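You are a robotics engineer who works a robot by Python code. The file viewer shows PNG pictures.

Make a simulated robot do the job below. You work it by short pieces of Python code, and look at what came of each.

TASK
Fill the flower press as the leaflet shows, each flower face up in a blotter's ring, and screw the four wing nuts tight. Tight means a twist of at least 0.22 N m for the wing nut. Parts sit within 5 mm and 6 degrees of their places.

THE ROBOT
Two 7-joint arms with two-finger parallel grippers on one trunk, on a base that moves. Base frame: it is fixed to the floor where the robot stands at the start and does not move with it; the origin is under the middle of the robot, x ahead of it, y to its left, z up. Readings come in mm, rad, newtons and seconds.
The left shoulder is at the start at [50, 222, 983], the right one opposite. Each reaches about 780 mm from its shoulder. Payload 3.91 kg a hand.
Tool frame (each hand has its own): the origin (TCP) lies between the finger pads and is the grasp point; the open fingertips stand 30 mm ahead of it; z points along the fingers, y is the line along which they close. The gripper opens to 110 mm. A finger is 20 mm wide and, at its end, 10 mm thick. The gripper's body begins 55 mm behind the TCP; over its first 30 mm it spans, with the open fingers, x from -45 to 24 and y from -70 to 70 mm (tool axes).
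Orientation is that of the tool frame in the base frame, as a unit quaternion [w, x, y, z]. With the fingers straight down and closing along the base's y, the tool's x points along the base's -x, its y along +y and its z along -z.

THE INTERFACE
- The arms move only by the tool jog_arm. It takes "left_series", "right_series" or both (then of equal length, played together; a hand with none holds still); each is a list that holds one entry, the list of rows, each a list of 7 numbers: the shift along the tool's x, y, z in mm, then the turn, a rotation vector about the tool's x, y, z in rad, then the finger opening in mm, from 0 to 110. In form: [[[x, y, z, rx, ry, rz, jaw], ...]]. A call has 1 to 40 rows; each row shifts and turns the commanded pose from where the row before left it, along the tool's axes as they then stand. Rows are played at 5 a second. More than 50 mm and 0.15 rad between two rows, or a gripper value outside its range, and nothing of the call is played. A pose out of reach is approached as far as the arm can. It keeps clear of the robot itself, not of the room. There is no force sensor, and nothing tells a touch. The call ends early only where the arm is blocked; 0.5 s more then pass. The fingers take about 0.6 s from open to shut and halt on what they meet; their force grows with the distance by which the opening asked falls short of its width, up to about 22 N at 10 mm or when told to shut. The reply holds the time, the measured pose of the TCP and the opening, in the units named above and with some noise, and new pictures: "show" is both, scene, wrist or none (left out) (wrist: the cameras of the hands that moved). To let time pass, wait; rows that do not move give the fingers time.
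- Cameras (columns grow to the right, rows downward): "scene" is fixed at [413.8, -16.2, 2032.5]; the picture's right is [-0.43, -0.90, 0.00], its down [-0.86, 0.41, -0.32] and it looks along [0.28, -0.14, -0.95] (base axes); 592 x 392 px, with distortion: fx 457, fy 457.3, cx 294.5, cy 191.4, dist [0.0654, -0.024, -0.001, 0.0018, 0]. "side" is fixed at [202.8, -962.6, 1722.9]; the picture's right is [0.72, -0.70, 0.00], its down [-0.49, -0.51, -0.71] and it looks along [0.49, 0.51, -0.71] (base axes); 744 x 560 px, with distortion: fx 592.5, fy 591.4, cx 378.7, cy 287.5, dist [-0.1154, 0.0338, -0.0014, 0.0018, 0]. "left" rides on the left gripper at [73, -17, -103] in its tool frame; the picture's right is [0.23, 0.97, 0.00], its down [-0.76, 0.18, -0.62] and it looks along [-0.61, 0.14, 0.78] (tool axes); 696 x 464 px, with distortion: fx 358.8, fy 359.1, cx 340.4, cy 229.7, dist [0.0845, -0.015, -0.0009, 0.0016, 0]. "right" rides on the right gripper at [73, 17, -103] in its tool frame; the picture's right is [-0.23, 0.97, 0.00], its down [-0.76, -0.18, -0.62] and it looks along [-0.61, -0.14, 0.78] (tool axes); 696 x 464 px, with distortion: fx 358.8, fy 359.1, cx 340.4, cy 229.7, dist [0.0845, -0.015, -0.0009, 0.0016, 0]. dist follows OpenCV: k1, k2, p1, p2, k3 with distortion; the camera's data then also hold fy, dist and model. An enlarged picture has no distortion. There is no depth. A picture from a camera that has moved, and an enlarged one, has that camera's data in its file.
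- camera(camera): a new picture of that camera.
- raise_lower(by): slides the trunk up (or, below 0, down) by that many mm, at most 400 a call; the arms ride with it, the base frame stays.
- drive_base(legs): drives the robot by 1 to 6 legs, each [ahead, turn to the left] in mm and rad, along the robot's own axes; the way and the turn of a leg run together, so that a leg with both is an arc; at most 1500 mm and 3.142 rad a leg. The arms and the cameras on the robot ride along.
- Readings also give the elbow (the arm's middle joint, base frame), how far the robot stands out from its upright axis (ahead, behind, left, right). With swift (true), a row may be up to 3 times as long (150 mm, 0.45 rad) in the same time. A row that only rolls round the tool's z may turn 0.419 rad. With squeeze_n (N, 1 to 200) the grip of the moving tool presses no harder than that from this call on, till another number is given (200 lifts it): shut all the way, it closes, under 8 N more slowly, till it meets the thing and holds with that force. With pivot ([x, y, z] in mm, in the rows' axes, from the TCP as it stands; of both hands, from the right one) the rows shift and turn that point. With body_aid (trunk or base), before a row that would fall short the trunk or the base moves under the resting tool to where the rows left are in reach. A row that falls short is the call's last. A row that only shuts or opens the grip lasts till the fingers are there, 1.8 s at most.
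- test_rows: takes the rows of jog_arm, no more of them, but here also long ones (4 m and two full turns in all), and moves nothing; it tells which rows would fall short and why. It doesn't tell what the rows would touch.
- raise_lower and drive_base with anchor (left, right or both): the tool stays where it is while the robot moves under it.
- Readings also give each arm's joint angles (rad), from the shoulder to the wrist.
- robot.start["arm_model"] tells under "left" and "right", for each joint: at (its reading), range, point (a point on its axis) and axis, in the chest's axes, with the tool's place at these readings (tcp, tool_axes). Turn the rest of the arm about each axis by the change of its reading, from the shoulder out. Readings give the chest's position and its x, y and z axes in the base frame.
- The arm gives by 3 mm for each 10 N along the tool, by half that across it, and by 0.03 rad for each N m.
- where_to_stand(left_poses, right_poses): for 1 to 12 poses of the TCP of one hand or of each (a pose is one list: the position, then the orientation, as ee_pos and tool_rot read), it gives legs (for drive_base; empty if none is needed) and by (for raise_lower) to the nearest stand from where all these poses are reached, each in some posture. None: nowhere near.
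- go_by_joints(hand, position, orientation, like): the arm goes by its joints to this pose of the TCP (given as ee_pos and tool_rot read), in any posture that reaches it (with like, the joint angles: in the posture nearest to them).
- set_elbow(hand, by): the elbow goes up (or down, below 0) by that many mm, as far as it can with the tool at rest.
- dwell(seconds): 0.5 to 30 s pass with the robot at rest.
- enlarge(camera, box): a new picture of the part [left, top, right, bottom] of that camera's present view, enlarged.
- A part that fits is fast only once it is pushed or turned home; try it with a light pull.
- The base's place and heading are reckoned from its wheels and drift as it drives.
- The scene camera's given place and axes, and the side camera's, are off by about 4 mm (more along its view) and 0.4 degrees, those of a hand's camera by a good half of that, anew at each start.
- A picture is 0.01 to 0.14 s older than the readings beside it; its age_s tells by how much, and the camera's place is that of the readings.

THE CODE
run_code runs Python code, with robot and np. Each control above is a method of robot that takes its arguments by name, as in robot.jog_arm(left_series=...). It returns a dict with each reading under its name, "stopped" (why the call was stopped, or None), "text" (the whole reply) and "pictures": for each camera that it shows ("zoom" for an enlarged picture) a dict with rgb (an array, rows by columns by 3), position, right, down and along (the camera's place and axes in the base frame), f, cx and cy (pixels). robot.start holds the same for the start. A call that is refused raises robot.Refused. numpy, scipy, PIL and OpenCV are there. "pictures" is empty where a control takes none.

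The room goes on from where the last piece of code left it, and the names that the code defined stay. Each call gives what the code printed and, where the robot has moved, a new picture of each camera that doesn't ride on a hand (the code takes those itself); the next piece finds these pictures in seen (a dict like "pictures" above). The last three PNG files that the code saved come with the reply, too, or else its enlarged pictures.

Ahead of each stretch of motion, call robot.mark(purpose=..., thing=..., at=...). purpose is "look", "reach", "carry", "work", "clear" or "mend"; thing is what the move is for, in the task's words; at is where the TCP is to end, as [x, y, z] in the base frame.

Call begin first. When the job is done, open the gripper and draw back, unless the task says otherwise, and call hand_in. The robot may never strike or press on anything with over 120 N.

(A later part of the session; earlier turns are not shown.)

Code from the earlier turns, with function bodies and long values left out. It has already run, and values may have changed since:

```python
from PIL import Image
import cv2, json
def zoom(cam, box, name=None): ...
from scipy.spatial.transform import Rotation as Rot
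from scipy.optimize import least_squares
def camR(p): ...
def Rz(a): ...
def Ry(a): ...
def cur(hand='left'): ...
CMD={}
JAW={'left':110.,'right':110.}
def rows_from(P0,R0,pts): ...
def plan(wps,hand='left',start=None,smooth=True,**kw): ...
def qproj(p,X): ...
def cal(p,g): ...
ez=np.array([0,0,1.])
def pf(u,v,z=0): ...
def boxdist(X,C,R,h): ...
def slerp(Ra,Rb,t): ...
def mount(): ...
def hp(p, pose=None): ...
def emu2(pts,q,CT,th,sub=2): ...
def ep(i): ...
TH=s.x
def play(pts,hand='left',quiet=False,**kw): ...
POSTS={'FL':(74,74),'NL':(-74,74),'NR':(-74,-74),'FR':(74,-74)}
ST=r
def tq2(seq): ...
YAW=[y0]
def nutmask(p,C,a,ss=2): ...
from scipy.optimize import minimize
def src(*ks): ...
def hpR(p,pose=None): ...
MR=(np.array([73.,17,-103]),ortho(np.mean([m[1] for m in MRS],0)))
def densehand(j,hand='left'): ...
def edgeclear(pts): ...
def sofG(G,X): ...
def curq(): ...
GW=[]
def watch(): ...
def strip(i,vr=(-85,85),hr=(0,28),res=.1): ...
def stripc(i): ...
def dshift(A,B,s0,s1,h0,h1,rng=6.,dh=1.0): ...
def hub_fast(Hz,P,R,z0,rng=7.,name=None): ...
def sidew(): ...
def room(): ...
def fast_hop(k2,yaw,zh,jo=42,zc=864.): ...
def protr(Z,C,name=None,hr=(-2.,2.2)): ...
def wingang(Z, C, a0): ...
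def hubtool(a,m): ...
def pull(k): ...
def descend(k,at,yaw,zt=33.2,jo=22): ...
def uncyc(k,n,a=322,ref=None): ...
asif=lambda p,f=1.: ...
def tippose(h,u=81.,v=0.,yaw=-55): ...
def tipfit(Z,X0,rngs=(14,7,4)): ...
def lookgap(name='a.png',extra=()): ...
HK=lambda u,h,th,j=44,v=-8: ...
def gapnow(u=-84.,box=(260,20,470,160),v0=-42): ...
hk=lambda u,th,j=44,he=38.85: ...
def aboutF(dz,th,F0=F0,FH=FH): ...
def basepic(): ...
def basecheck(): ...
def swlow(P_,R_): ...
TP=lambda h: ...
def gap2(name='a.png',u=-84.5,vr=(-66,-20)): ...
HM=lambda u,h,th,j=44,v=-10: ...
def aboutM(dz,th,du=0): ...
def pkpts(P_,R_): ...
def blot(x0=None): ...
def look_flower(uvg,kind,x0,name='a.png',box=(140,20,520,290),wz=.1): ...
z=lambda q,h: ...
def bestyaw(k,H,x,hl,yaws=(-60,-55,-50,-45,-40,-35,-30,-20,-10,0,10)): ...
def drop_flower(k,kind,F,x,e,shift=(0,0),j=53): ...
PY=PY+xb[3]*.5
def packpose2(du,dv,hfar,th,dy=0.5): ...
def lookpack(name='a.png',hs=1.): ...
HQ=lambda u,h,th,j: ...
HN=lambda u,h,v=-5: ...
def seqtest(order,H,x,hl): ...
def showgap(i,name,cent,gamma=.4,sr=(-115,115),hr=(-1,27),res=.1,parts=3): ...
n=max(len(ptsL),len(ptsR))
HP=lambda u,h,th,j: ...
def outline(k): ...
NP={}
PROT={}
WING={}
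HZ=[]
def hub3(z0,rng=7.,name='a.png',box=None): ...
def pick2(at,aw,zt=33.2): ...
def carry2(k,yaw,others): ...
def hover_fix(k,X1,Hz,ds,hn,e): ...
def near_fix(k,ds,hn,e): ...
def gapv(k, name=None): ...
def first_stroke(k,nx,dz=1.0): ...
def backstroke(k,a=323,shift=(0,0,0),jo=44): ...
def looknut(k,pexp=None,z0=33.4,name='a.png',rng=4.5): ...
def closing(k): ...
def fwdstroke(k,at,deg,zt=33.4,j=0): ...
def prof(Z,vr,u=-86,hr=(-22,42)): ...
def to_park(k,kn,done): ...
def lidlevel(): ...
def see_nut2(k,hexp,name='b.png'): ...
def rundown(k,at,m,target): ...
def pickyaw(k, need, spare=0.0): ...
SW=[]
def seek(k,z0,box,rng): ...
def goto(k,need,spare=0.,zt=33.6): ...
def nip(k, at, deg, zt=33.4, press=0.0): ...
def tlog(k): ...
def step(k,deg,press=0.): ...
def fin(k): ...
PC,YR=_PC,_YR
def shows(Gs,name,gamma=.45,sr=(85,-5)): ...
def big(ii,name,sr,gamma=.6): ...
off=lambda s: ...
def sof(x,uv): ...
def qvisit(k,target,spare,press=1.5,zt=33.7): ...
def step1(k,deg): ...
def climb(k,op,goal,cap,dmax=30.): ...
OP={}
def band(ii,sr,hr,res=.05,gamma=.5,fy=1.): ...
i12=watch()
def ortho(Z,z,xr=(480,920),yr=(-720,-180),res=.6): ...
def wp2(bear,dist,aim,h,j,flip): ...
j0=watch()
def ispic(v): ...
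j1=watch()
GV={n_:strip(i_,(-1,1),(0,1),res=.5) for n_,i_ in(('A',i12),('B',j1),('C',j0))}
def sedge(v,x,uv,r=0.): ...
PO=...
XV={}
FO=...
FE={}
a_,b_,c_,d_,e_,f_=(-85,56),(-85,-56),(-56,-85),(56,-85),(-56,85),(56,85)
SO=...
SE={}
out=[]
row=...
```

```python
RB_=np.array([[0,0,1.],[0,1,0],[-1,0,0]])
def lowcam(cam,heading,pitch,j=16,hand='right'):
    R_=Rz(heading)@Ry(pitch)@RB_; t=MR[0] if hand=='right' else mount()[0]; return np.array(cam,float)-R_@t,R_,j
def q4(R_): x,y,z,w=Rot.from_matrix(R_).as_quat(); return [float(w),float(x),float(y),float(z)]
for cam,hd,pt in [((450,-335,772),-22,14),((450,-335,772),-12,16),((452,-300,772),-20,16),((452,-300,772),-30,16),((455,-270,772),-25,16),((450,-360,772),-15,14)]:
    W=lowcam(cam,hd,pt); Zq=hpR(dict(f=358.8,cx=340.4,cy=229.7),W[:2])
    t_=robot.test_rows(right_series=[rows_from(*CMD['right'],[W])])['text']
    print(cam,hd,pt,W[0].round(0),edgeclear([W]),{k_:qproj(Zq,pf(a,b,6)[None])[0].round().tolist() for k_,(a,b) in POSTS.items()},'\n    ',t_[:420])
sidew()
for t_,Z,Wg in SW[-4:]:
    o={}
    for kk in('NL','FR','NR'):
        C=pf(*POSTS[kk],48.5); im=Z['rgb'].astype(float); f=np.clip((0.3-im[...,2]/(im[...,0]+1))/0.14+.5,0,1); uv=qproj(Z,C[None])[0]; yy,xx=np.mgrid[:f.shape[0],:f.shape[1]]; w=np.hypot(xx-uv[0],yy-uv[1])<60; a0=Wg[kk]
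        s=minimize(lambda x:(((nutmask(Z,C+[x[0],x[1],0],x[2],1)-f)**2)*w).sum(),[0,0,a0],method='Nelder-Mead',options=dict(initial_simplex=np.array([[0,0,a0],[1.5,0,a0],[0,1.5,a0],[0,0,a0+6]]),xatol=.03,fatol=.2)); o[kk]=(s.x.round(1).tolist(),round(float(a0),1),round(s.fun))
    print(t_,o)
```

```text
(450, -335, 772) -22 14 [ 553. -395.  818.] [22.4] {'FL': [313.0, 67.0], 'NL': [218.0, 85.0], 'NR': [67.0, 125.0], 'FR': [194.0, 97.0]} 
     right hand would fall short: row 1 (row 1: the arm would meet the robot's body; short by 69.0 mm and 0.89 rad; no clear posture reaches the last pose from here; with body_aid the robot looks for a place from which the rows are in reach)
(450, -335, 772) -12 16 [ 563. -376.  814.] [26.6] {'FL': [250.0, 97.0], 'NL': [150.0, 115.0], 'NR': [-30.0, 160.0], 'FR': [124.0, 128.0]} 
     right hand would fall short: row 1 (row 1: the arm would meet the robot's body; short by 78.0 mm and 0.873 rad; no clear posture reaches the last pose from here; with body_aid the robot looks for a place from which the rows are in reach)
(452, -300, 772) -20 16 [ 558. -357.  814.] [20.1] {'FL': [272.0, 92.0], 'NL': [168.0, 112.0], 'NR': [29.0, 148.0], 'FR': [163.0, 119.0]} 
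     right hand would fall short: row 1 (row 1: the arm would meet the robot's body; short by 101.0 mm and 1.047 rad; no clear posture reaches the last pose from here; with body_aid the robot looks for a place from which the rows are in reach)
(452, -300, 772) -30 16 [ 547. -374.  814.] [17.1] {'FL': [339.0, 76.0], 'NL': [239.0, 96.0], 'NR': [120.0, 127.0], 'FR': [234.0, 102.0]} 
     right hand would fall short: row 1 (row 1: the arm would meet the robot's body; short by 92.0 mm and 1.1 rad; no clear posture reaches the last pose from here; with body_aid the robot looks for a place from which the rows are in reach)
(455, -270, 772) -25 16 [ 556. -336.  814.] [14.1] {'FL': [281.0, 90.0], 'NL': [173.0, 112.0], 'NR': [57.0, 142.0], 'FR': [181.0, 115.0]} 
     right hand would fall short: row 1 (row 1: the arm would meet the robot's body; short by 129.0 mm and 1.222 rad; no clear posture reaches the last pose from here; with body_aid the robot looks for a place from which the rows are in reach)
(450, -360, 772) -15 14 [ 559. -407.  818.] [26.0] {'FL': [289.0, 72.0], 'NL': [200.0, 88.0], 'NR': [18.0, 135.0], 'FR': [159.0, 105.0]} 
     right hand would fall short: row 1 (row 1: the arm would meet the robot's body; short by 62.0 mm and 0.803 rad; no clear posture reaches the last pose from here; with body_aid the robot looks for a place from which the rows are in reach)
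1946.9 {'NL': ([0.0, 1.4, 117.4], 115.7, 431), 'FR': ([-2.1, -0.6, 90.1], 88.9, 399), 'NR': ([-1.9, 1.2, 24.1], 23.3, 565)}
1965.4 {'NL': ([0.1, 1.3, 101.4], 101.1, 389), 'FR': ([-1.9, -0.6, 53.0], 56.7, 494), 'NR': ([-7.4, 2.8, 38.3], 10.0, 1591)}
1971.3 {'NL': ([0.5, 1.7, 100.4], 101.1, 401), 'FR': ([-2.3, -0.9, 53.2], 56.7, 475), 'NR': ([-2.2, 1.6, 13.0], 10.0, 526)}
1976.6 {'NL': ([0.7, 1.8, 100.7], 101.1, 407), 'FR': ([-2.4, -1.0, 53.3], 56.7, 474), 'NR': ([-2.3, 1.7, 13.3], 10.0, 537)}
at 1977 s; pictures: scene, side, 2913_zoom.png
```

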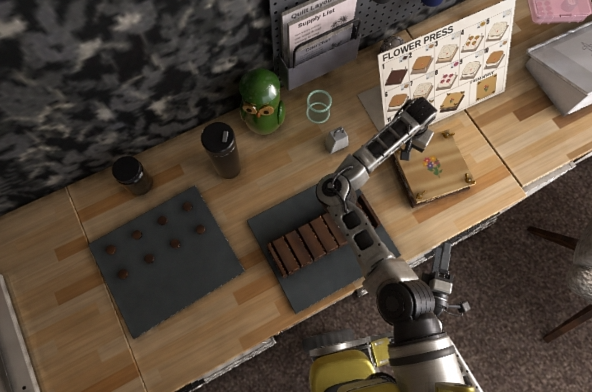

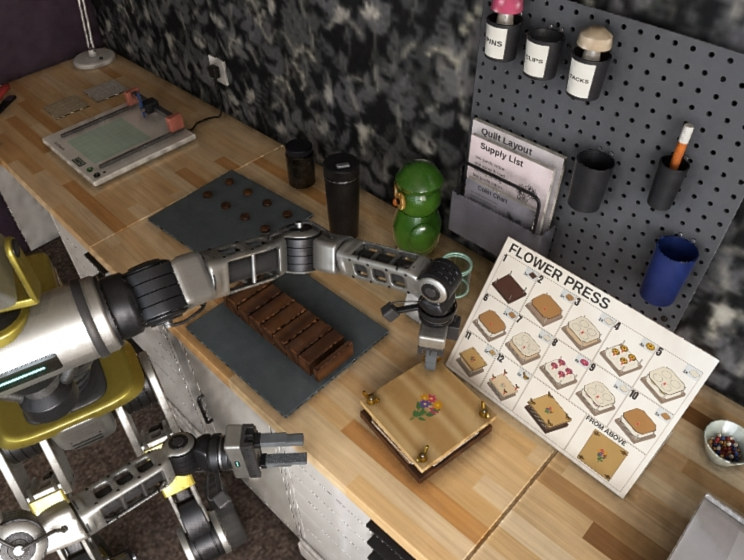

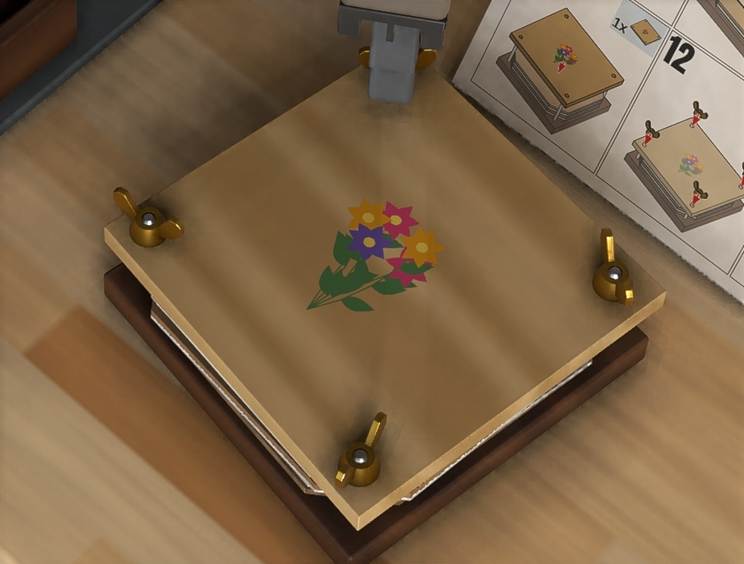

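```python
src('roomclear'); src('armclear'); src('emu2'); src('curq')
S=cal(zoom('side',[130,100,480,365]),'side'); Sc=cal(zoom('scene',[90,60,420,280]),'scene')
def ortho2(Z,z,xr=(560,1020),yr=(-520,160),res=.75):
    xs=np.arange(xr[1],xr[0],-res); ys=np.arange(yr[1],yr[0],-res); X,Y=np.meshgrid(xs,ys,indexing='ij'); uv=qproj(Z,np.stack([X,Y,X*0+z],-1).reshape(-1,3)).reshape(*X.shape,2).astype(np.float32)
    im=np.ascontiguousarray(cv2.remap(Z['rgb'],uv[...,0],uv[...,1],cv2.INTER_LINEAR))
    for x in range(600,xr[1],100): r=int((xr[1]-x)/res); cv2.line(im,(0,r),(im.shape[1],r),(0,255,255),1); cv2.putText(im,str(x),(2,r-2),0,.4,(0,255,255),1)
    for y in range(-500,yr[1],100): c=int((yr[1]-y)/res); cv2.line(im,(c,0),(c,im.shape[0]),(0,255,255),1); cv2.putText(im,str(y),(c+2,12),0,.4,(0,255,255),1)
    return im
Image.fromarray(ortho2(S,742)).save('a.png'); Image.fromarray(ortho2(Sc,742)).save('b.png')
Image.fromarray(zoom('side',[375,270,475,345])['rgb']).save('c.png')
```

```text
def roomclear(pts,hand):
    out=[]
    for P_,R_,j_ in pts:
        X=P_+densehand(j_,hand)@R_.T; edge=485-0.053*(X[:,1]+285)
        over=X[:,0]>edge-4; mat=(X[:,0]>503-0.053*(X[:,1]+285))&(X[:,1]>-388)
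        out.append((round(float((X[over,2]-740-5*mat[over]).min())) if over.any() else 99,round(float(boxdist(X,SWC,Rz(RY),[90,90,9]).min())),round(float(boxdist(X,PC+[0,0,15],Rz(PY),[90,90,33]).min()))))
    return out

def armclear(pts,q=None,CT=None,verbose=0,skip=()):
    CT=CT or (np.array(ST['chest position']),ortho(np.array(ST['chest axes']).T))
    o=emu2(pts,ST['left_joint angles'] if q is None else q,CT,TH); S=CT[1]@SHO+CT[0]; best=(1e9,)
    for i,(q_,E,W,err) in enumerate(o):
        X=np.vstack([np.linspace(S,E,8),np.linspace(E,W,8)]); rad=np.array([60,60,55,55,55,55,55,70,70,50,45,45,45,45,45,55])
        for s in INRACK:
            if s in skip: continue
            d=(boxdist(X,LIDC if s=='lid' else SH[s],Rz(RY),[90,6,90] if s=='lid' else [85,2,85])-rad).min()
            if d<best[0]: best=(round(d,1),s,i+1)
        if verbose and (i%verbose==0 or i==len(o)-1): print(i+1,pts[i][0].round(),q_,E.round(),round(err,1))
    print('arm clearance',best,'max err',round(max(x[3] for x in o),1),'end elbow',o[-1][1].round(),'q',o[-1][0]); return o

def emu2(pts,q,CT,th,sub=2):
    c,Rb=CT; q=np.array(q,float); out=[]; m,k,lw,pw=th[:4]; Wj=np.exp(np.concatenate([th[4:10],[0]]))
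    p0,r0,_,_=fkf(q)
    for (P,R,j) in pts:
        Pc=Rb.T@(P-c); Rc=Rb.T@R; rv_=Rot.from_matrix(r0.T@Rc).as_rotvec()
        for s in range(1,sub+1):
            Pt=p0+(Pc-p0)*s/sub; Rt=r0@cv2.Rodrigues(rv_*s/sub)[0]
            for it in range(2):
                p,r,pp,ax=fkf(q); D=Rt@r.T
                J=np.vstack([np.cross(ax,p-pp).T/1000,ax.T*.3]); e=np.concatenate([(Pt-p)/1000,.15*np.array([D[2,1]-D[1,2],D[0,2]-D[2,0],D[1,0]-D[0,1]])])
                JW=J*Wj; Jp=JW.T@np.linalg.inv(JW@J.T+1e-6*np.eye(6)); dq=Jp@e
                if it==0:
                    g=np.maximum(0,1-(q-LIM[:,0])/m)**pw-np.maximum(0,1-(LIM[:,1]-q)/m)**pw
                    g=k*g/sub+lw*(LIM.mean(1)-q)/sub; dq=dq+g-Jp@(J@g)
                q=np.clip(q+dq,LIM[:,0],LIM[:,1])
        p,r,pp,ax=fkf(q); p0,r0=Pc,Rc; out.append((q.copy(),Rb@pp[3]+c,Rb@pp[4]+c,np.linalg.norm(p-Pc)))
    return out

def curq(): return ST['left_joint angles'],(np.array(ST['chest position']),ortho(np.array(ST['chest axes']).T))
at 1977 s; pictures: a.png, b.png, c.png
```

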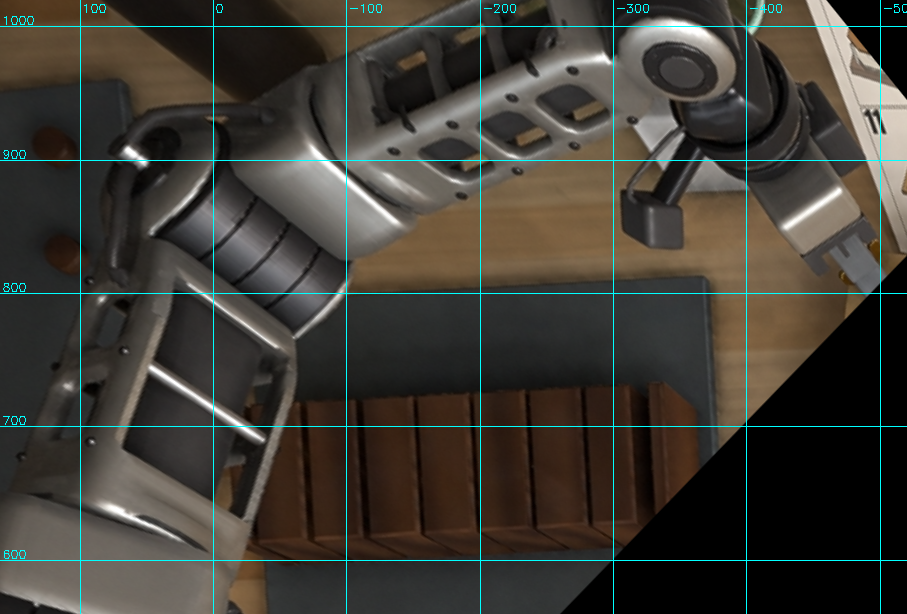

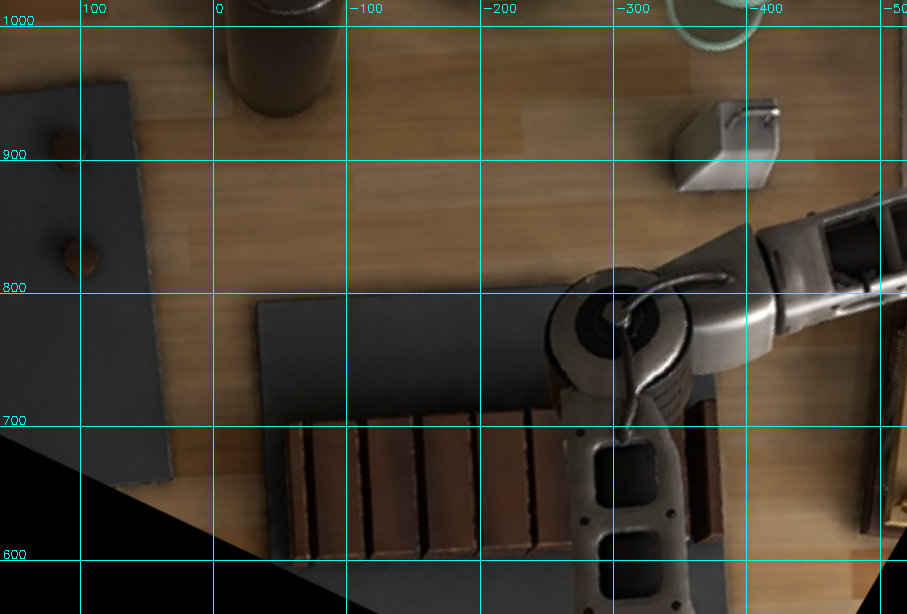

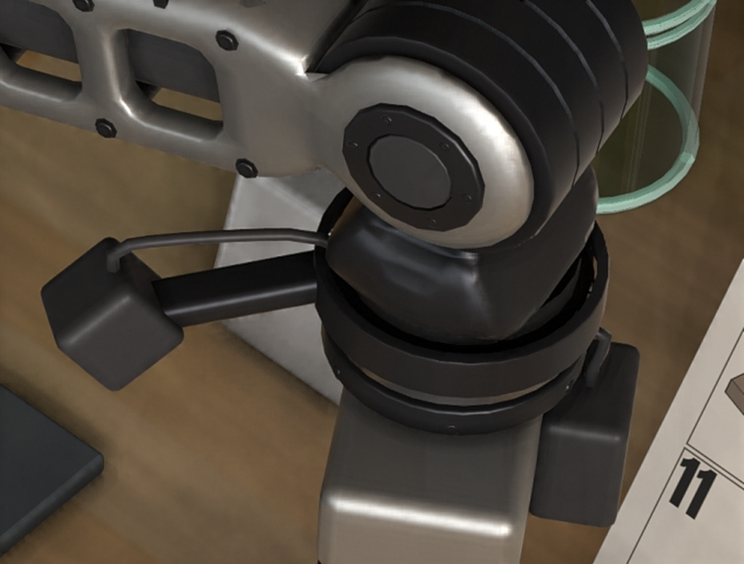

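```python
def ortho(M): U,_,Vt=np.linalg.svd(M); return U@Vt
print(triangulate if 'triangulate' in globals() else '', YAW)
# height of the cake from the two fixed cameras (top corner, far right)
def clr(pts):
    o=emu2(pts,*curq(),TH); best={}
    for (P_,R_,j_),(q_,E,Wr,err) in zip(pts,o):
        X=P_+densehand(j_)@R_.T; A=np.linspace(E,Wr,8); rad=np.array([70,55,48,48,48,48,50,58])
        for nm,(c,Rb,hf) in {'cake':([656,-215,770],Rz(-2.5),[58,160,32]),'slate':([655,-205,742.5],Rz(-2.5),[152,175,2.5]),'bell':([905,-385,775],np.eye(3),[35,45,38]),'flask':([970,-50,840],np.eye(3),[40,42,100]),'press':(PC+[0,0,12],Rz(PY-1),[90,90,29])}.items():
            d=min(boxdist(X,np.array(c,float),Rb,hf).min(),(boxdist(A,np.array(c,float),Rb,hf)-rad).min()); best[nm]=min(best.get(nm,1e9),round(float(d),1))
    return best,o[-1][0].round(2),o[-1][1].round(),round(max(x[3] for x in o),1)
P,R=CMD['left']; CAND={}
for cam,hd,pt in [((765,-175,786),-75,14),((765,-175,786),-62,14),((770,-240,782),-72,14),((770,-240,782),-60,14),((770,-210,784),-85,15)]:
    W=lowcam(cam,hd,pt,12,'left'); first=[(P+ez*6,R,26),(P+ez*16,R,26)]; P1=first[-1][0]
    wps=[(P1+(W[0]-P1)*[f,f,0]+ez*(z-P1[2]),slerp(R,W[1],g),j) for f,g,z,j in((.12,.1,880,22),(.55,.55,890,16),(.95,.95,865,12))]+[W]
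    pts=first+plan(wps,start=first[-1],v=32,acc=10); CAND[cam,hd]=pts
    Zq=hp(dict(f=358.8,cx=340.4,cy=229.7,rgb=None),W[:2]); print(cam,hd,W[0].round(),len(pts),tq2(pts),clr(pts),{k_:qproj(Zq,pf(a,b,6)[None])[0].round().tolist() for k_,(a,b) in POSTS.items()})
```

```text
[np.float64(124.54061187745748)]
(765, -175, 786) -75 [ 812. -284.  832.] 15 every row is in reach ({'cake': -11.7, 'slate': -3.2, 'bell': 50.0, 'flask': 108.4, 'press': 19.4}, array([-0.46,  0.13,  1.95,  1.61,  1.68, -1.46, -1.22]), array([ 485., -130.,  808.]), np.float64(0.0)) {'FL': [229.0, 9.0], 'NL': [-25.0, -62.0], 'NR': [41.0, -32.0], 'FR': [209.0, 14.0]}
(765, -175, 786) -62 [ 835. -270.  832.] 15 every row is in reach ({'cake': -9.8, 'slate': 2.8, 'bell': 50.8, 'flask': 100.5, 'press': 19.4}, array([-0.47,  0.07,  1.92,  1.68,  1.62, -1.22, -1.13]), array([ 469., -122.,  807.]), np.float64(0.0)) {'FL': [113.0, -23.0], 'NL': [-280.0, -140.0], 'NR': [-161.0, -89.0], 'FR': [89.0, -19.0]}
(770, -240, 782) -72 [ 822. -346.  828.] 15 every row is in reach ({'cake': -14.7, 'slate': -6.0, 'bell': 24.1, 'flask': 124.3, 'press': 19.4}, array([-0.45,  0.14,  1.76,  1.68,  1.62, -1.22, -1.14]), array([ 487., -137.,  806.]), np.float64(0.0)) {'FL': [200.0, 1.0], 'NL': [-175.0, -106.0], 'NR': [-41.0, -53.0], 'FR': [178.0, 7.0]}
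(770, -240, 782) -60 [ 843. -333.  828.] 15 every row is in reach ({'cake': -12.0, 'slate': 1.9, 'bell': -0.5, 'flask': 138.4, 'press': 19.4}, array([-0.5 ,  0.08,  1.7 ,  1.74,  1.55, -0.98, -1.02]), array([ 475., -122.,  809.]), np.float64(0.0)) {'FL': [86.0, -31.0], 'NL': [-552.0, -222.0], 'NR': [-280.0, -121.0], 'FR': [59.0, -26.0]}
(770, -210, 784) -85 [ 797. -326.  828.] 15 every row is in reach ({'cake': -14.4, 'slate': -5.4, 'bell': 53.2, 'flask': 99.1, 'press': 19.4}, array([-0.45,  0.19,  1.85,  1.59,  1.68, -1.53, -1.25]), array([ 501., -140.,  809.]), np.float64(0.0)) {'FL': [297.0, 36.0], 'NL': [65.0, -27.0], 'NR': [129.0, 2.0], 'FR': [279.0, 41.0]}
at 1977 s; pictures: scene, side
```

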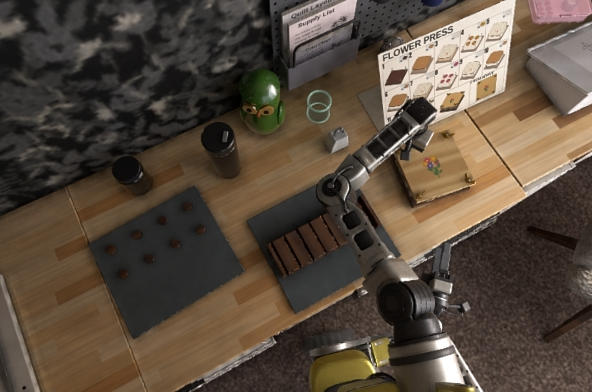

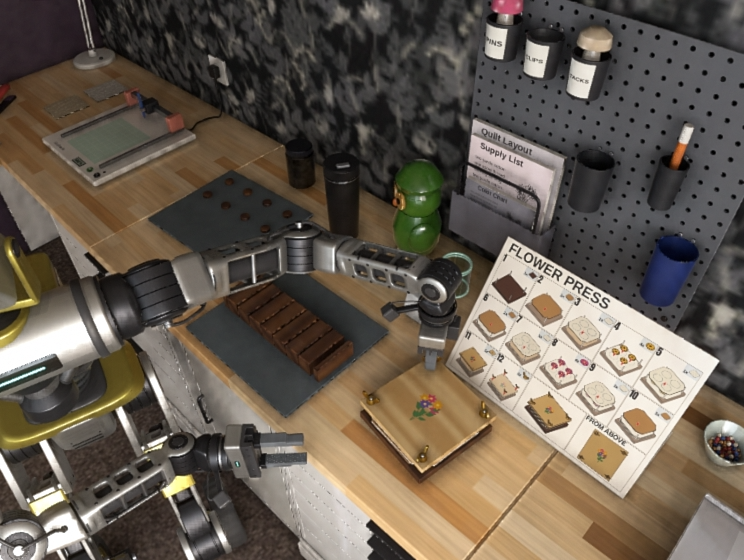

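```python
def clr(pts,dz=0,q0=None):
    q,CT=curq(); o=emu2(pts,q if q0 is None else q0,(CT[0]+ez*dz,CT[1]),TH); best={}
    for (P_,R_,j_),(q_,E,Wr,err) in zip(pts,o):
        X=P_+densehand(j_)@R_.T; A=np.linspace(E,Wr,8); rad=np.array([70,55,48,48,48,48,50,58])
        for nm,(c,Rb,hf) in {'cake':([656,-215,770],Rz(-2.5),[58,160,32]),'slate':([655,-205,742.5],Rz(-2.5),[152,175,2.5]),'bell':([905,-385,775],np.eye(3),[35,45,38]),'flask':([970,-50,840],np.eye(3),[40,42,100]),'press':(PC+[0,0,12],Rz(PY-1),[90,90,29])}.items():
            d=min(boxdist(X,np.array(c,float),Rb,hf).min(),(boxdist(A,np.array(c,float),Rb,hf)-rad).min()); best[nm]=min(best.get(nm,1e9),round(float(d)))
    return best,o[-1][0].round(2).tolist(),o[-1][1].round().tolist(),round(float(max(x[3] for x in o)),1)
for dz in(110,150):
  for cam,hd,pt in [((765,-190,785),-92,19),((765,-190,785),-100,19),((770,-240,782),-98,19),((770,-240,782),-106,19)]:
    W=lowcam(cam,hd,pt,12,'left'); P1=P+ez*dz
    wps=[(P1+(W[0]-P1)*[f,f,0]+ez*(z-P1[2]),slerp(R,W[1],g),j) for f,g,z,j in((.5,.5,925,18),(.95,.95,862,12))]+[W]
    pts=plan(wps,start=(P1,R,26),v=32,acc=10)
    Zq=hp(dict(f=358.8,cx=340.4,cy=229.7,rgb=None),W[:2]); print(dz,cam,hd,W[0].round(),len(pts),clr(pts,dz),{k_:qproj(Zq,pf(a,b,6)[None])[0].round().astype(int).tolist() for k_,(a,b) in POSTS.items() if k_[1]=='L'})
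```

```text
110 (765, -190, 785) -92 [ 778. -311.  821.] 13 ({'cake': 14, 'slate': 12, 'bell': 76, 'flask': 93, 'press': 117}, [-0.5, 0.17, 1.68, 1.25, 1.72, -1.54, -1.65], [499.0, -128.0, 924.0], 0.0) {'FL': [345, 79], 'NL': [157, 33]}
110 (765, -190, 785) -100 [ 761. -312.  821.] 14 ({'cake': 14, 'slate': 12, 'bell': 79, 'flask': 86, 'press': 117}, [-0.51, 0.2, 1.67, 1.21, 1.72, -1.65, -1.7], [507.0, -129.0, 927.0], 0.0) {'FL': [397, 92], 'NL': [222, 50]}
110 (770, -240, 782) -98 [ 770. -362.  818.] 14 ({'cake': 11, 'slate': 9, 'bell': 35, 'flask': 105, 'press': 109}, [-0.47, 0.23, 1.57, 1.25, 1.71, -1.52, -1.64], [512.0, -145.0, 922.0], 0.0) {'FL': [380, 87], 'NL': [169, 37]}
110 (770, -240, 782) -106 [ 753. -361.  818.] 14 ({'cake': 11, 'slate': 9, 'bell': 37, 'flask': 101, 'press': 107}, [-0.47, 0.26, 1.56, 1.21, 1.71, -1.63, -1.7], [521.0, -146.0, 926.0], 0.0) {'FL': [433, 99], 'NL': [232, 53]}
150 (765, -190, 785) -92 [ 778. -311.  821.] 13 ({'cake': 14, 'slate': 12, 'bell': 76, 'flask': 93, 'press': 122}, [-0.5, 0.2, 1.62, 1.08, 1.76, -1.5, -1.79], [508.0, -132.0, 966.0], 0.0) {'FL': [345, 79], 'NL': [157, 33]}
150 (765, -190, 785) -100 [ 761. -312.  821.] 14 ({'cake': 14, 'slate': 12, 'bell': 79, 'flask': 86, 'press': 122}, [-0.51, 0.23, 1.6, 1.04, 1.74, -1.61, -1.85], [517.0, -133.0, 970.0], 0.0) {'FL': [397, 92], 'NL': [222, 50]}
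150 (770, -240, 782) -98 [ 770. -362.  818.] 14 ({'cake': 11, 'slate': 9, 'bell': 35, 'flask': 105, 'press': 107}, [-0.46, 0.26, 1.51, 1.07, 1.74, -1.48, -1.79], [521.0, -151.0, 964.0], 0.0) {'FL': [380, 87], 'NL': [169, 37]}
150 (770, -240, 782) -106 [ 753. -361.  818.] 14 ({'cake': 11, 'slate': 9, 'bell': 37, 'flask': 101, 'press': 107}, [-0.47, 0.29, 1.49, 1.03, 1.73, -1.59, -1.84], [530.0, -152.0, 968.0], 0.0) {'FL': [433, 99], 'NL': [232, 53]}
at 1977 s; pictures: none, as the robot has not moved
```

```python
_fh=fast_hop
def fast_hop(k2,yaw,zh,jo=42,zc=864.):
    pts=_fh(k2,yaw,zh,jo,zc); return pts[1:] if JAW['left']>=20 else pts
WING['FR']=55.
def climb2(k,op,goal):
    n=0
    while op<goal and room()>10 and n<3:
        op=step1(k,float(np.clip((goal+.7-op)/.21,4,14))); n+=1
    fin(k); return op
for k in('NL','FR'):
    op=qvisit(k,PROT[k]+21/360,45); OP[k]=climb2(k,op,9.7); watch()
sidew(); n=len(GW)
TB={'post':(78,67,9,15),'yFL':(66,59,4.6,7),'pFL':(62,56,18,19.5),'pNL':(34,22,19.5,22),'yNL':(30,2,3.5,7),'mid':(47,39,8,15),'low':(54,47,0,3.5),'yFR':(-2,-8,5.5,7.3),'pNR':(-52,-74,19,21.5)}
for i_ in(n-2,n-1): print(round(GW[i_][0]),{q:dshift(stripc(j1),stripc(i_),*w,rng=3.5) for q,w in TB.items()})
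Image.fromarray(band([j1,n-2,n-1],(35,80),(1.,23),res=.06)).save('a.png'); print(OP)
```

```text
1979.0 NL yaw 101 hub [-1.3  0.9 47.2] 1.73 p 1.204 exp 1.1 wings 103.9 exp 101.1
1981.5 NL p 1.155 opening 10.0 lag 0.69 dP [-0.4  0.4 -2.8] q7 0.072
  1984.5 FR yaw 55 hub [ 6.  -2.4 48.6] 1.13 p 0.38 exp 1.4 wings 55.8 exp 55.0
Traceback (most recent call last):
  File "code581", line 11, in <module>
    op=qvisit(k,PROT[k]+21/360,45); OP[k]=climb2(k,op,9.7); watch()
  File "code565", line 5, in qvisit
    at,aw,m=seek(k,48.4,(260,80,425,190),7.); P,R=CMD['left']; t_,_=mount(); z=48.4+.55*np.clip(at[2]-48.4,-2.5,2.5); at=t_+(at-t_)*(z-t_[2])/(at[2]-t_[2]); NP[k]=(P+R@at)*[1,1,0]
            ~~~~^^^^^^^^^^^^^^^^^^^^^^^^^^^^
  File "code559", line 7, in seek
    assert q1>1.15 and m['e'][0]<.05 and abs(at[2]-z0)<4.5
           ^^^^^^^^^^^^^^^^^^^^^^^^^^^^^^^^^^^^^^^^^^^^^^^
AssertionError
at 1985 s; pictures: scene, side, 2928_zoom.png, 2929_zoom.png, 2931_zoom.png
```

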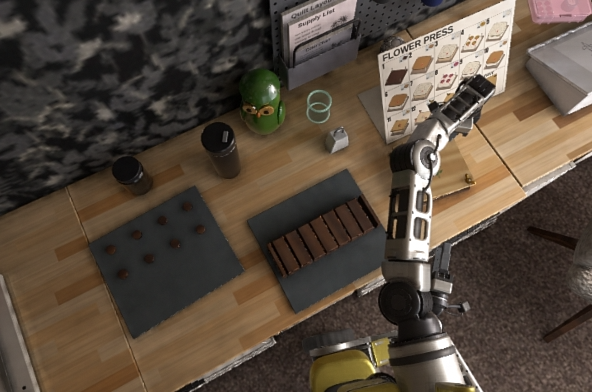

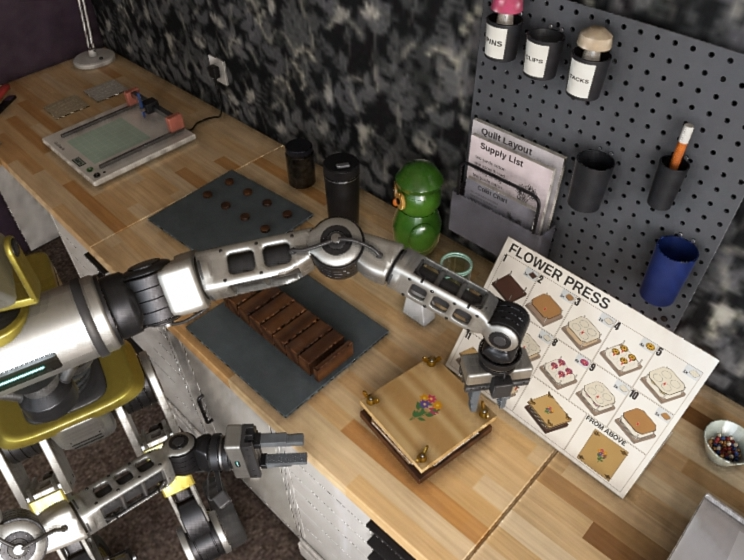

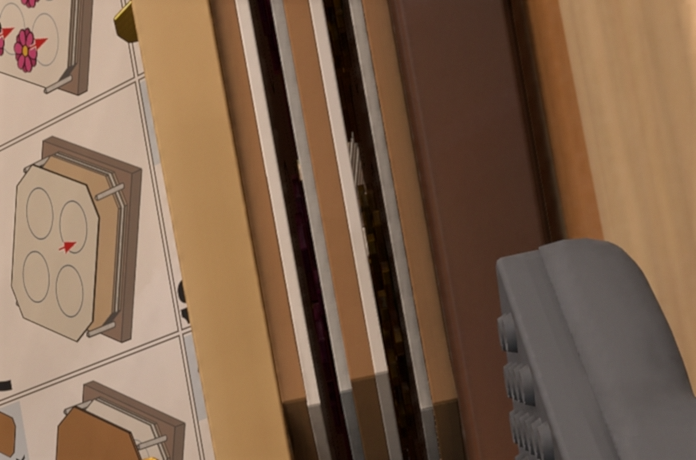

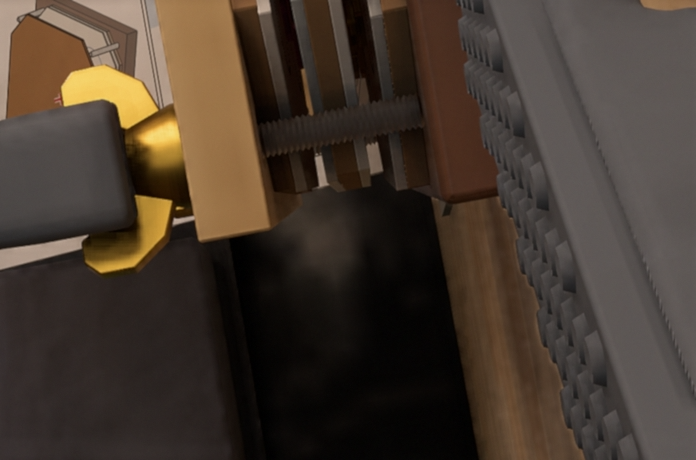

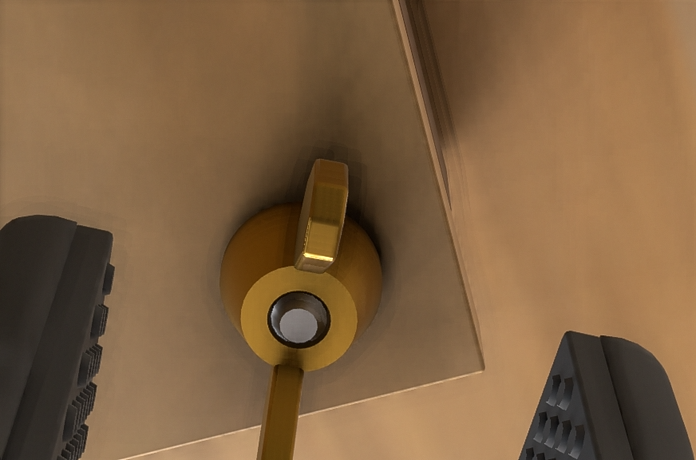

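```python
P,R=CMD['left']; Z=hp(zoom('left',(260,90,425,200))); 
for z0 in(46.,48.4,50.5): print(z0,hub_fast(Z,P,R,z0,rng=11.))
t_,_=mount(); uv=np.array([300.,318.]); Zo=HZ[-1][2]; d=camR(Zo).T@np.array([(uv[0]-Zo['cx'])/Zo['f'],(uv[1]-Zo['cy'])/Zo['f'],1]); dt=R.T@d; ot=R.T@(Zo['position']-P); a=ot+dt*(48.4-ot[2])/dt[2]; print('by eye',a.round(1))
m=protr(Z,P+R@a,name='a.png',hr=(.5,2.3)); at=hubtool(R.T@(m['C']-P),m); print(at.round(1),m,wingang(Z,m['C'],55.),(cur()[0]-P).round(1),NP['FR'],P+R@at)
```

```text
46.0 (array([ 7. , -2.8, 46. ]), 1.1630504317273034, 0.6970509886741638)
48.4 (array([ 5.8, -2.6, 48.4]), 1.127488334017788, 0.709785521030426)
50.5 (array([ 4.8, -2.4, 50.5]), 1.1314635991656363, 0.72050940990448)
by eye [-3.3 -2.2 48.4]
[-1.9 -2.6 45.3] {'h': 1.404, 'h0': 0.9, 'side': -0.003, 'r': [6.38, 2.1], 'e': [0.017, 0.013], 'C': array([ 762.96, -663.26,  809.46])} 57.32344493330602 [ 1.  -0.8 -5.5] [ 766.87 -661.76    0.  ] [ 763.61 -661.81  812.53]
at 1985 s; pictures: a.png
```

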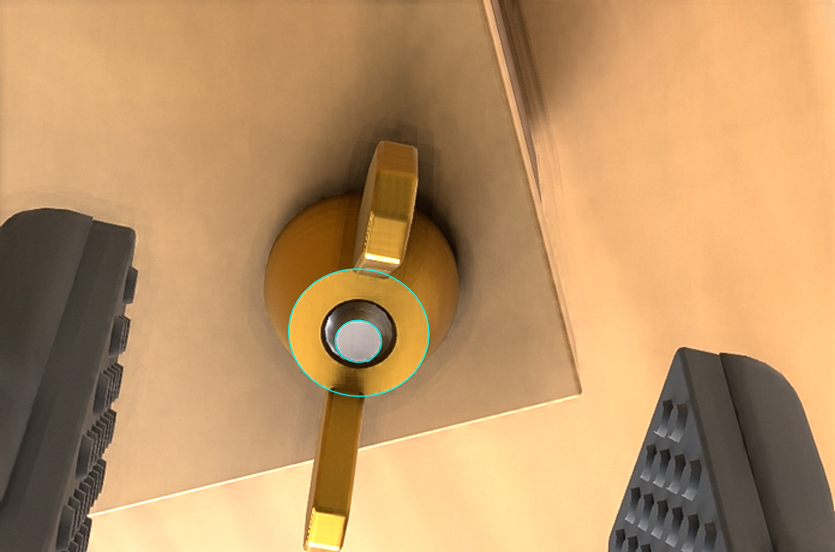

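```python
k='FR'; Pg=P+R@(at-[-.3,-.1,33.8]); WING[k]=56.
robot.mark(purpose='mend',thing='wing nut',at=[float(v) for v in Pg])
play([(P+(Pg-P)*[.75,.75,.42],R,42),(P+(Pg-P)*[1,1,.87],R,26),(Pg,R,26)],quiet=True); print((cur()[0]-Pg).round(1))
Z=hp(zoom('left',(260,100,425,210))); a,q1,q2=hub_fast(Z,Pg,R,33.8,rng=3.); m=protr(Z,Pg+R@a,name='b.png',hr=(.5,2.3)); at=hubtool(R.T@(m['C']-Pg),m); print(at.round(1),q1,m['h'],m['e']); assert m['e'][0]<.05 and np.abs(at[:2]).max()<2.5 and abs(at[2]-33.8)<3
op=nip(k,at,21,press=.7); OP[k]=climb2(k,op,9.7); watch(); sidew(); n=len(GW)
TB={'post':(78,67,9,15),'yFL':(66,59,4.6,7),'pFL':(62,56,18,19.5),'pNL':(34,22,19.5,22),'yNL':(30,2,3.5,7),'mid':(47,39,8,15),'low':(54,47,0,3.5),'yFR':(-2,-8,5.5,7.3),'pNR':(-52,-74,19,21.5)}
for i_ in(n-2,n-1): print(round(GW[i_][0]),{q:dshift(stripc(j1),stripc(i_),*w,rng=3.5) for q,w in TB.items()})
Image.fromarray(band([j1,n-2,n-1],(35,80),(1.,23),res=.06)).save('a.png'); print(OP)
```

```text
[ 2.3  0.9 -5.1]
[-0.3 -0.2 34.9] 1.1109857538918848 1.426 [0.011, 0.011]
1986.7 FR p 1.455 opening 9.0 lag 0.53 dP [ 1.1 -1.4 -4.6] q7 -1.311
1987.3 FR p 1.474 opening 8.9 lag 0.38 dP [ 1.1 -1.3 -4.8] q7 -1.424
1988.1 FR p 1.494 opening 10.2 lag 0.6 dP [ 1.1 -1.3 -4.8] q7 -1.545
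1982 {'post': (0.22, 0.93), 'yFL': (0.1, 0.54), 'pFL': (-0.04, 0.69), 'pNL': (0.03, 0.72), 'yNL': (0.04, 0.64), 'mid': (0.12, 0.81), 'low': (0.15, 0.88), 'yFR': (-0.18, 0.69), 'pNR': (-0.14, 0.79)}
1988 {'post': (0.16, 0.92), 'yFL': (0.09, 0.62), 'pFL': (-0.09, 0.71), 'pNL': (0.08, 0.71), 'yNL': (-0.07, 0.72), 'mid': (0.03, 0.85), 'low': (0.09, 0.91), 'yFR': (-0.16, 0.69), 'pNR': (-0.24, 0.79)}
{'FR': 10.2, 'NL': 10.0, 'NR': 9.5, 'FL': 10.6}
at 1988 s; pictures: scene, side, b.png, a.png
```

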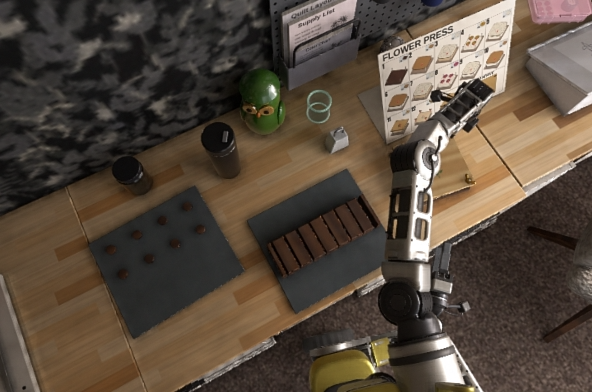

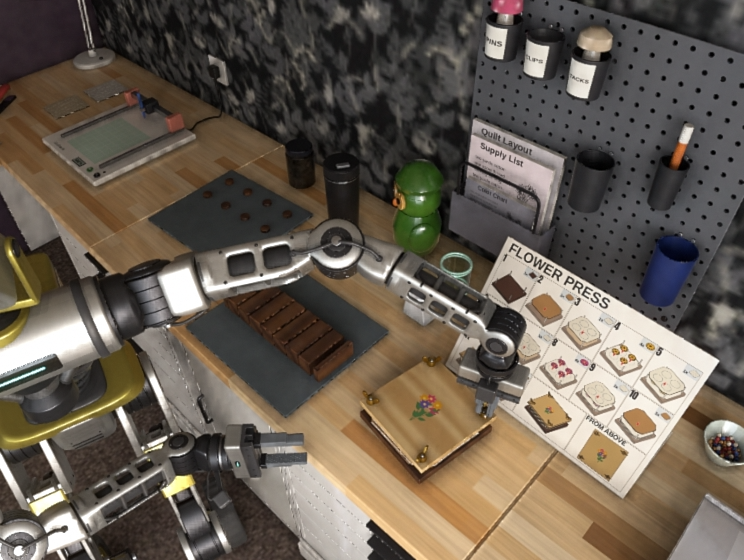

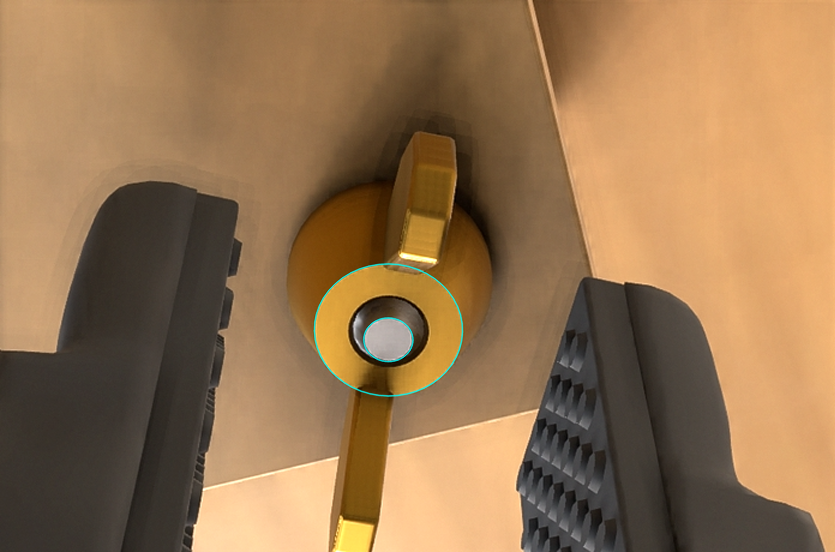

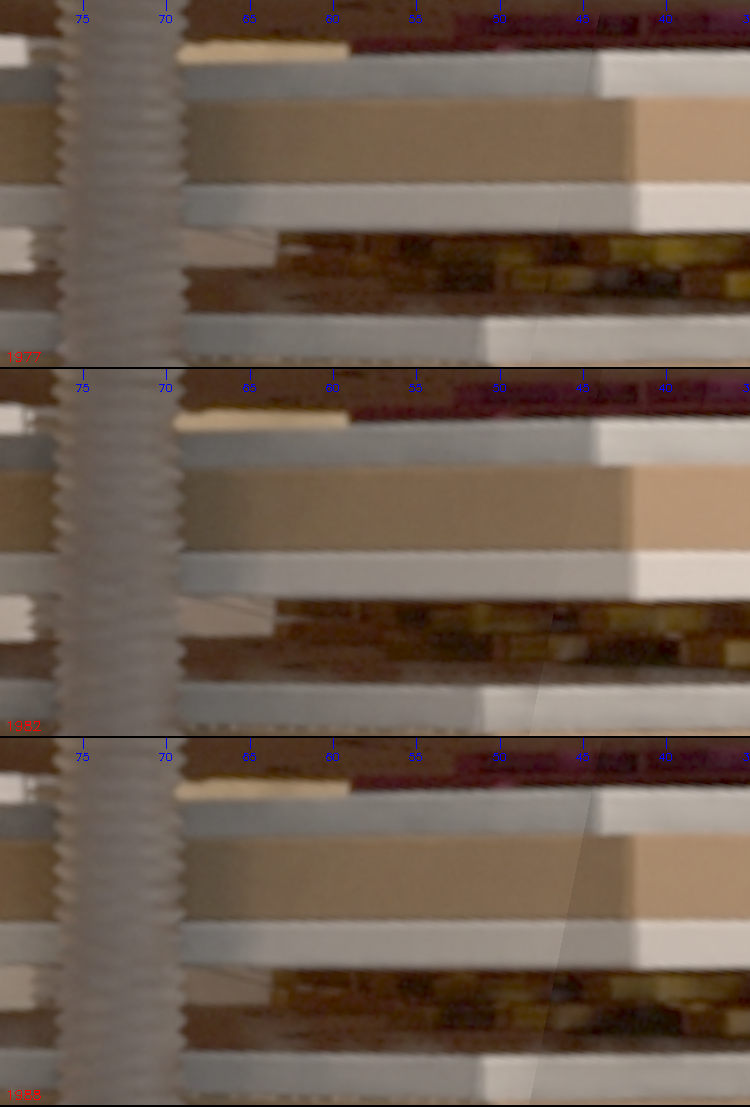

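```python
P,R=CMD['left']; robot.mark(purpose='clear',thing='wing nut',at=[float(v) for v in P+ez*146])
play([(P,R,24),(P+ez*6,R,26),(P+ez*18,R,26)],quiet=True)
c0=np.array(ST['chest position']); ST=robot.raise_lower(by=130); dz=np.array(ST['chest position'])[2]-c0[2]; print(dz,ST['stopped'])
for h_ in('left','right'): print(h_,(cur(h_)[0]-CMD[h_][0]).round(1))
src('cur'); 
import re
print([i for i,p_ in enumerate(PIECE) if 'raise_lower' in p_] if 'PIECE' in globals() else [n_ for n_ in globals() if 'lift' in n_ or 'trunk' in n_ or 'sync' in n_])
print(ST['left_joint angles'],ST['left_elbow'])
```

```text
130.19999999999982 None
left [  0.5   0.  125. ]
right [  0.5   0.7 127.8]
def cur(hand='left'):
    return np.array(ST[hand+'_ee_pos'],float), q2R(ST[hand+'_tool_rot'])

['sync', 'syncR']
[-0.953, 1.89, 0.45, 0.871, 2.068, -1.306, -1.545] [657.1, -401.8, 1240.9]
at 1992 s; pictures: scene, side
```

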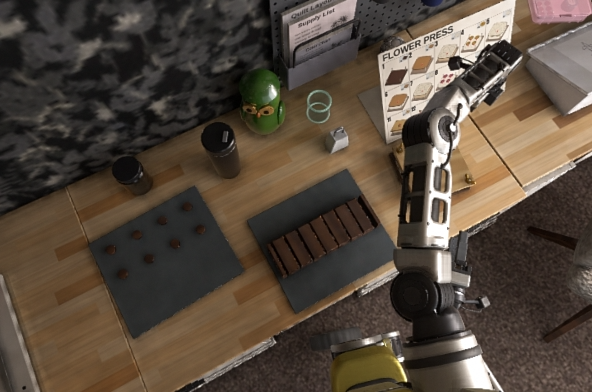

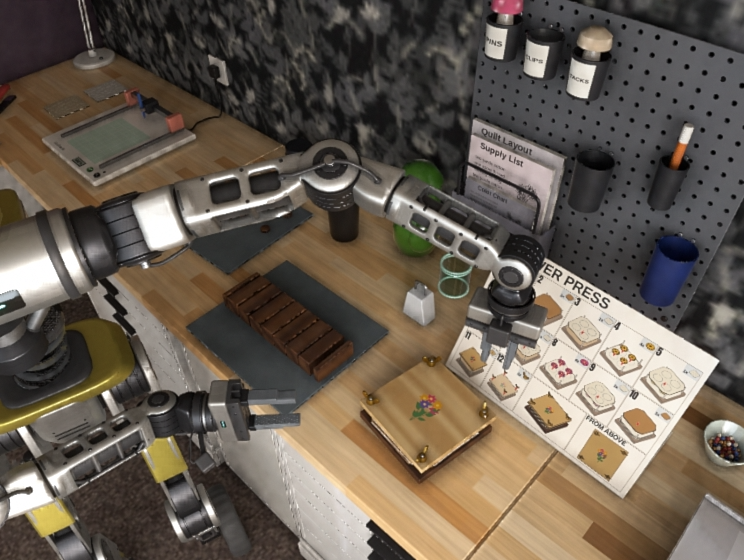

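```python
for h_ in('left','right'): CMD[h_]=(CMD[h_][0]+ez*130,CMD[h_][1])
P,R=CMD['left']; W=lowcam((775,-200,800),-100,19,16,'left')
wps=[(P+(W[0]-P)*[f,f,0]+ez*(z-P[2]),slerp(R,W[1],g),j) for f,g,z,j in((.5,.5,950,22),(.96,.96,880,16))]+[W]
pts=plan(wps,v=36,acc=10); print(W[0].round(),len(pts),tq2(pts),clr(pts))
o=emu2(pts,*curq(),TH)
for (P_,R_,j_),x in zip(pts,o): X=P_+densehand(j_)@R_.T; print(P_.round(),x[0].round(2),x[1].round(),x[2].round(),'max x',X[:,0].max().round(),'min z',X[:,2].min().round())
Zq=hp(dict(f=358.8,cx=340.4,cy=229.7,rgb=None),W[:2]); print({k_:qproj(Zq,pf(a,b,6)[None])[0].round().astype(int).tolist() for k_,(a,b) in POSTS.items()})
```

```text
[ 771. -322.  836.] 15 every row is in reach ({'cake': 29, 'slate': 27, 'bell': 70, 'flask': 80, 'press': 116}, [-0.43, 0.25, 1.75, 1.16, 1.6, -1.71, -1.71], [517.0, -154.0, 942.0], 0.3)
[ 764. -654.  991.] [-0.83  1.84  0.39  0.94  2.02 -1.31 -1.5 ] [ 664. -387. 1243.] [ 768. -649. 1181.] max x 859.0 min z 960.0
[ 764. -637.  988.] [-0.62  1.7   0.35  1.05  1.87 -1.34 -1.42] [ 681. -354. 1224.] [ 775. -623. 1177.] max x 862.0 min z 956.0
[ 765. -613.  983.] [-0.37  1.37  0.56  1.18  1.48 -1.55 -1.34] [ 689. -313. 1148.] [ 785. -584. 1170.] max x 866.0 min z 950.0
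[ 765. -583.  976.] [-0.43  1.16  0.85  1.31  1.34 -1.64 -1.31] [ 681. -279. 1096.] [ 796. -537. 1158.] max x 869.0 min z 942.0
[ 766. -553.  969.] [-0.47  0.99  1.03  1.42  1.3  -1.67 -1.31] [ 666. -249. 1061.] [ 805. -489. 1143.] max x 869.0 min z 934.0
[ 767. -524.  960.] [-0.49  0.84  1.16  1.49  1.3  -1.68 -1.31] [ 647. -223. 1031.] [ 812. -441. 1125.] max x 867.0 min z 926.0
[ 767. -494.  951.] [-0.5   0.7   1.28  1.54  1.32 -1.68 -1.33] [ 625. -201. 1007.] [ 817. -393. 1104.] max x 870.0 min z 917.0
[ 768. -462.  941.] [-0.5   0.58  1.38  1.56  1.36 -1.69 -1.36] [ 601. -183.  987.] [ 820. -345. 1081.] max x 872.0 min z 909.0
[ 769. -428.  932.] [-0.49  0.47  1.49  1.56  1.41 -1.7  -1.4 ] [ 576. -168.  971.] [ 820. -296. 1057.] max x 873.0 min z 901.0
[ 769. -395.  920.] [-0.48  0.38  1.58  1.53  1.47 -1.72 -1.45] [ 554. -158.  960.] [ 819. -248. 1030.] max x 871.0 min z 888.0
[ 770. -365.  906.] [-0.46  0.31  1.67  1.47  1.52 -1.73 -1.49] [ 535. -152.  951.] [ 815. -206.  999.] max x 866.0 min z 861.0
[ 771. -341.  887.] [-0.44  0.26  1.73  1.38  1.57 -1.73 -1.55] [ 521. -151.  945.] [ 808. -171.  963.] max x 859.0 min z 832.0
[ 771. -328.  864.] [-0.43  0.24  1.75  1.28  1.6  -1.73 -1.62] [ 516. -152.  942.] [ 804. -154.  930.] max x 856.0 min z 803.0
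[ 771. -324.  845.] [-0.43  0.24  1.75  1.2   1.6  -1.72 -1.68] [ 516. -153.  942.] [ 803. -148.  909.] max x 856.0 min z 783.0
[ 771. -322.  836.] [-0.43  0.25  1.75  1.16  1.6  -1.71 -1.71] [ 517. -154.  942.] [ 802. -145.  898.] max x 855.0 min z 772.0
{'FL': [391, 69], 'NL': [207, 24], 'NR': [251, 51], 'FR': [374, 81]}
at 1992 s; pictures: scene, side
```

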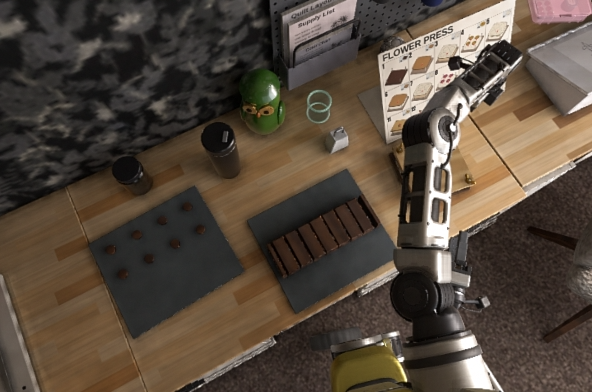

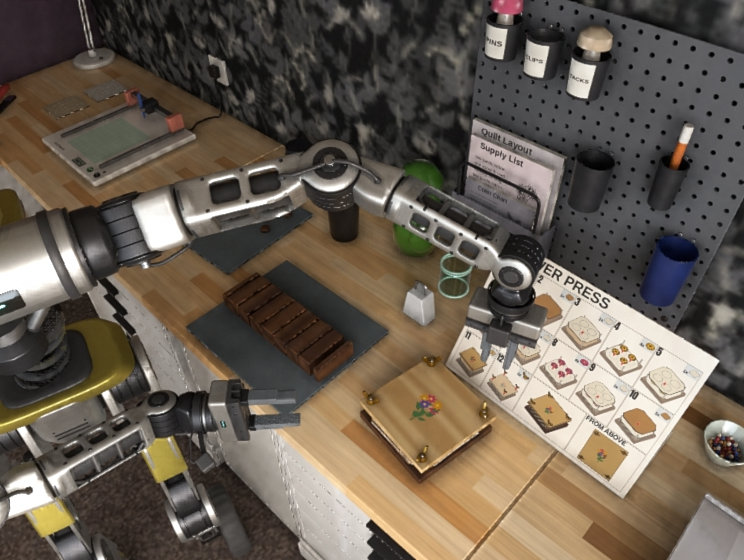

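```python
W=lowcam((775,-200,794),-100,20,16,'left')
wps=[(P+(W[0]-P)*[f,f,0]+ez*(z-P[2]),slerp(R,W[1],g),j) for f,g,z,j in((.5,.5,950,22),(.96,.96,876,16))]+[W]
pts=plan(wps,v=34,acc=9); assert 'every' in tq2(pts); print(clr(pts))
robot.mark(purpose='look',thing='flowers in the press',at=[float(v) for v in W[0]])
play(pts); Pm,Rm=cur(); print('camera by readings',(Pm+Rm@mount()[0]).round(1))
Image.fromarray(robot.camera(camera='left')['pictures']['left']['rgb']).save('a.png')
ZD=zoom('left',(290,25,430,118),'b.png')
```

```text
({'cake': 22, 'slate': 21, 'bell': 68, 'flask': 81, 'press': 115}, [-0.43, 0.25, 1.74, 1.14, 1.58, -1.7, -1.73], [517.0, -154.0, 942.0], 0.1)
t=1996.0 P [ 771.6 -320.2  823.1] dP [ 0.75  2.04 -4.56] dR [-0.2  -0.3   0.22] jaw 16.2 q [-0.51  0.25  1.63  1.1   1.71 -1.61 -1.77] elb [ 521. -136.  951.] chest z 1198.9
camera by readings [ 775.5 -198.1  789. ]
at 1996 s; pictures: scene, side, a.png, b.png
```

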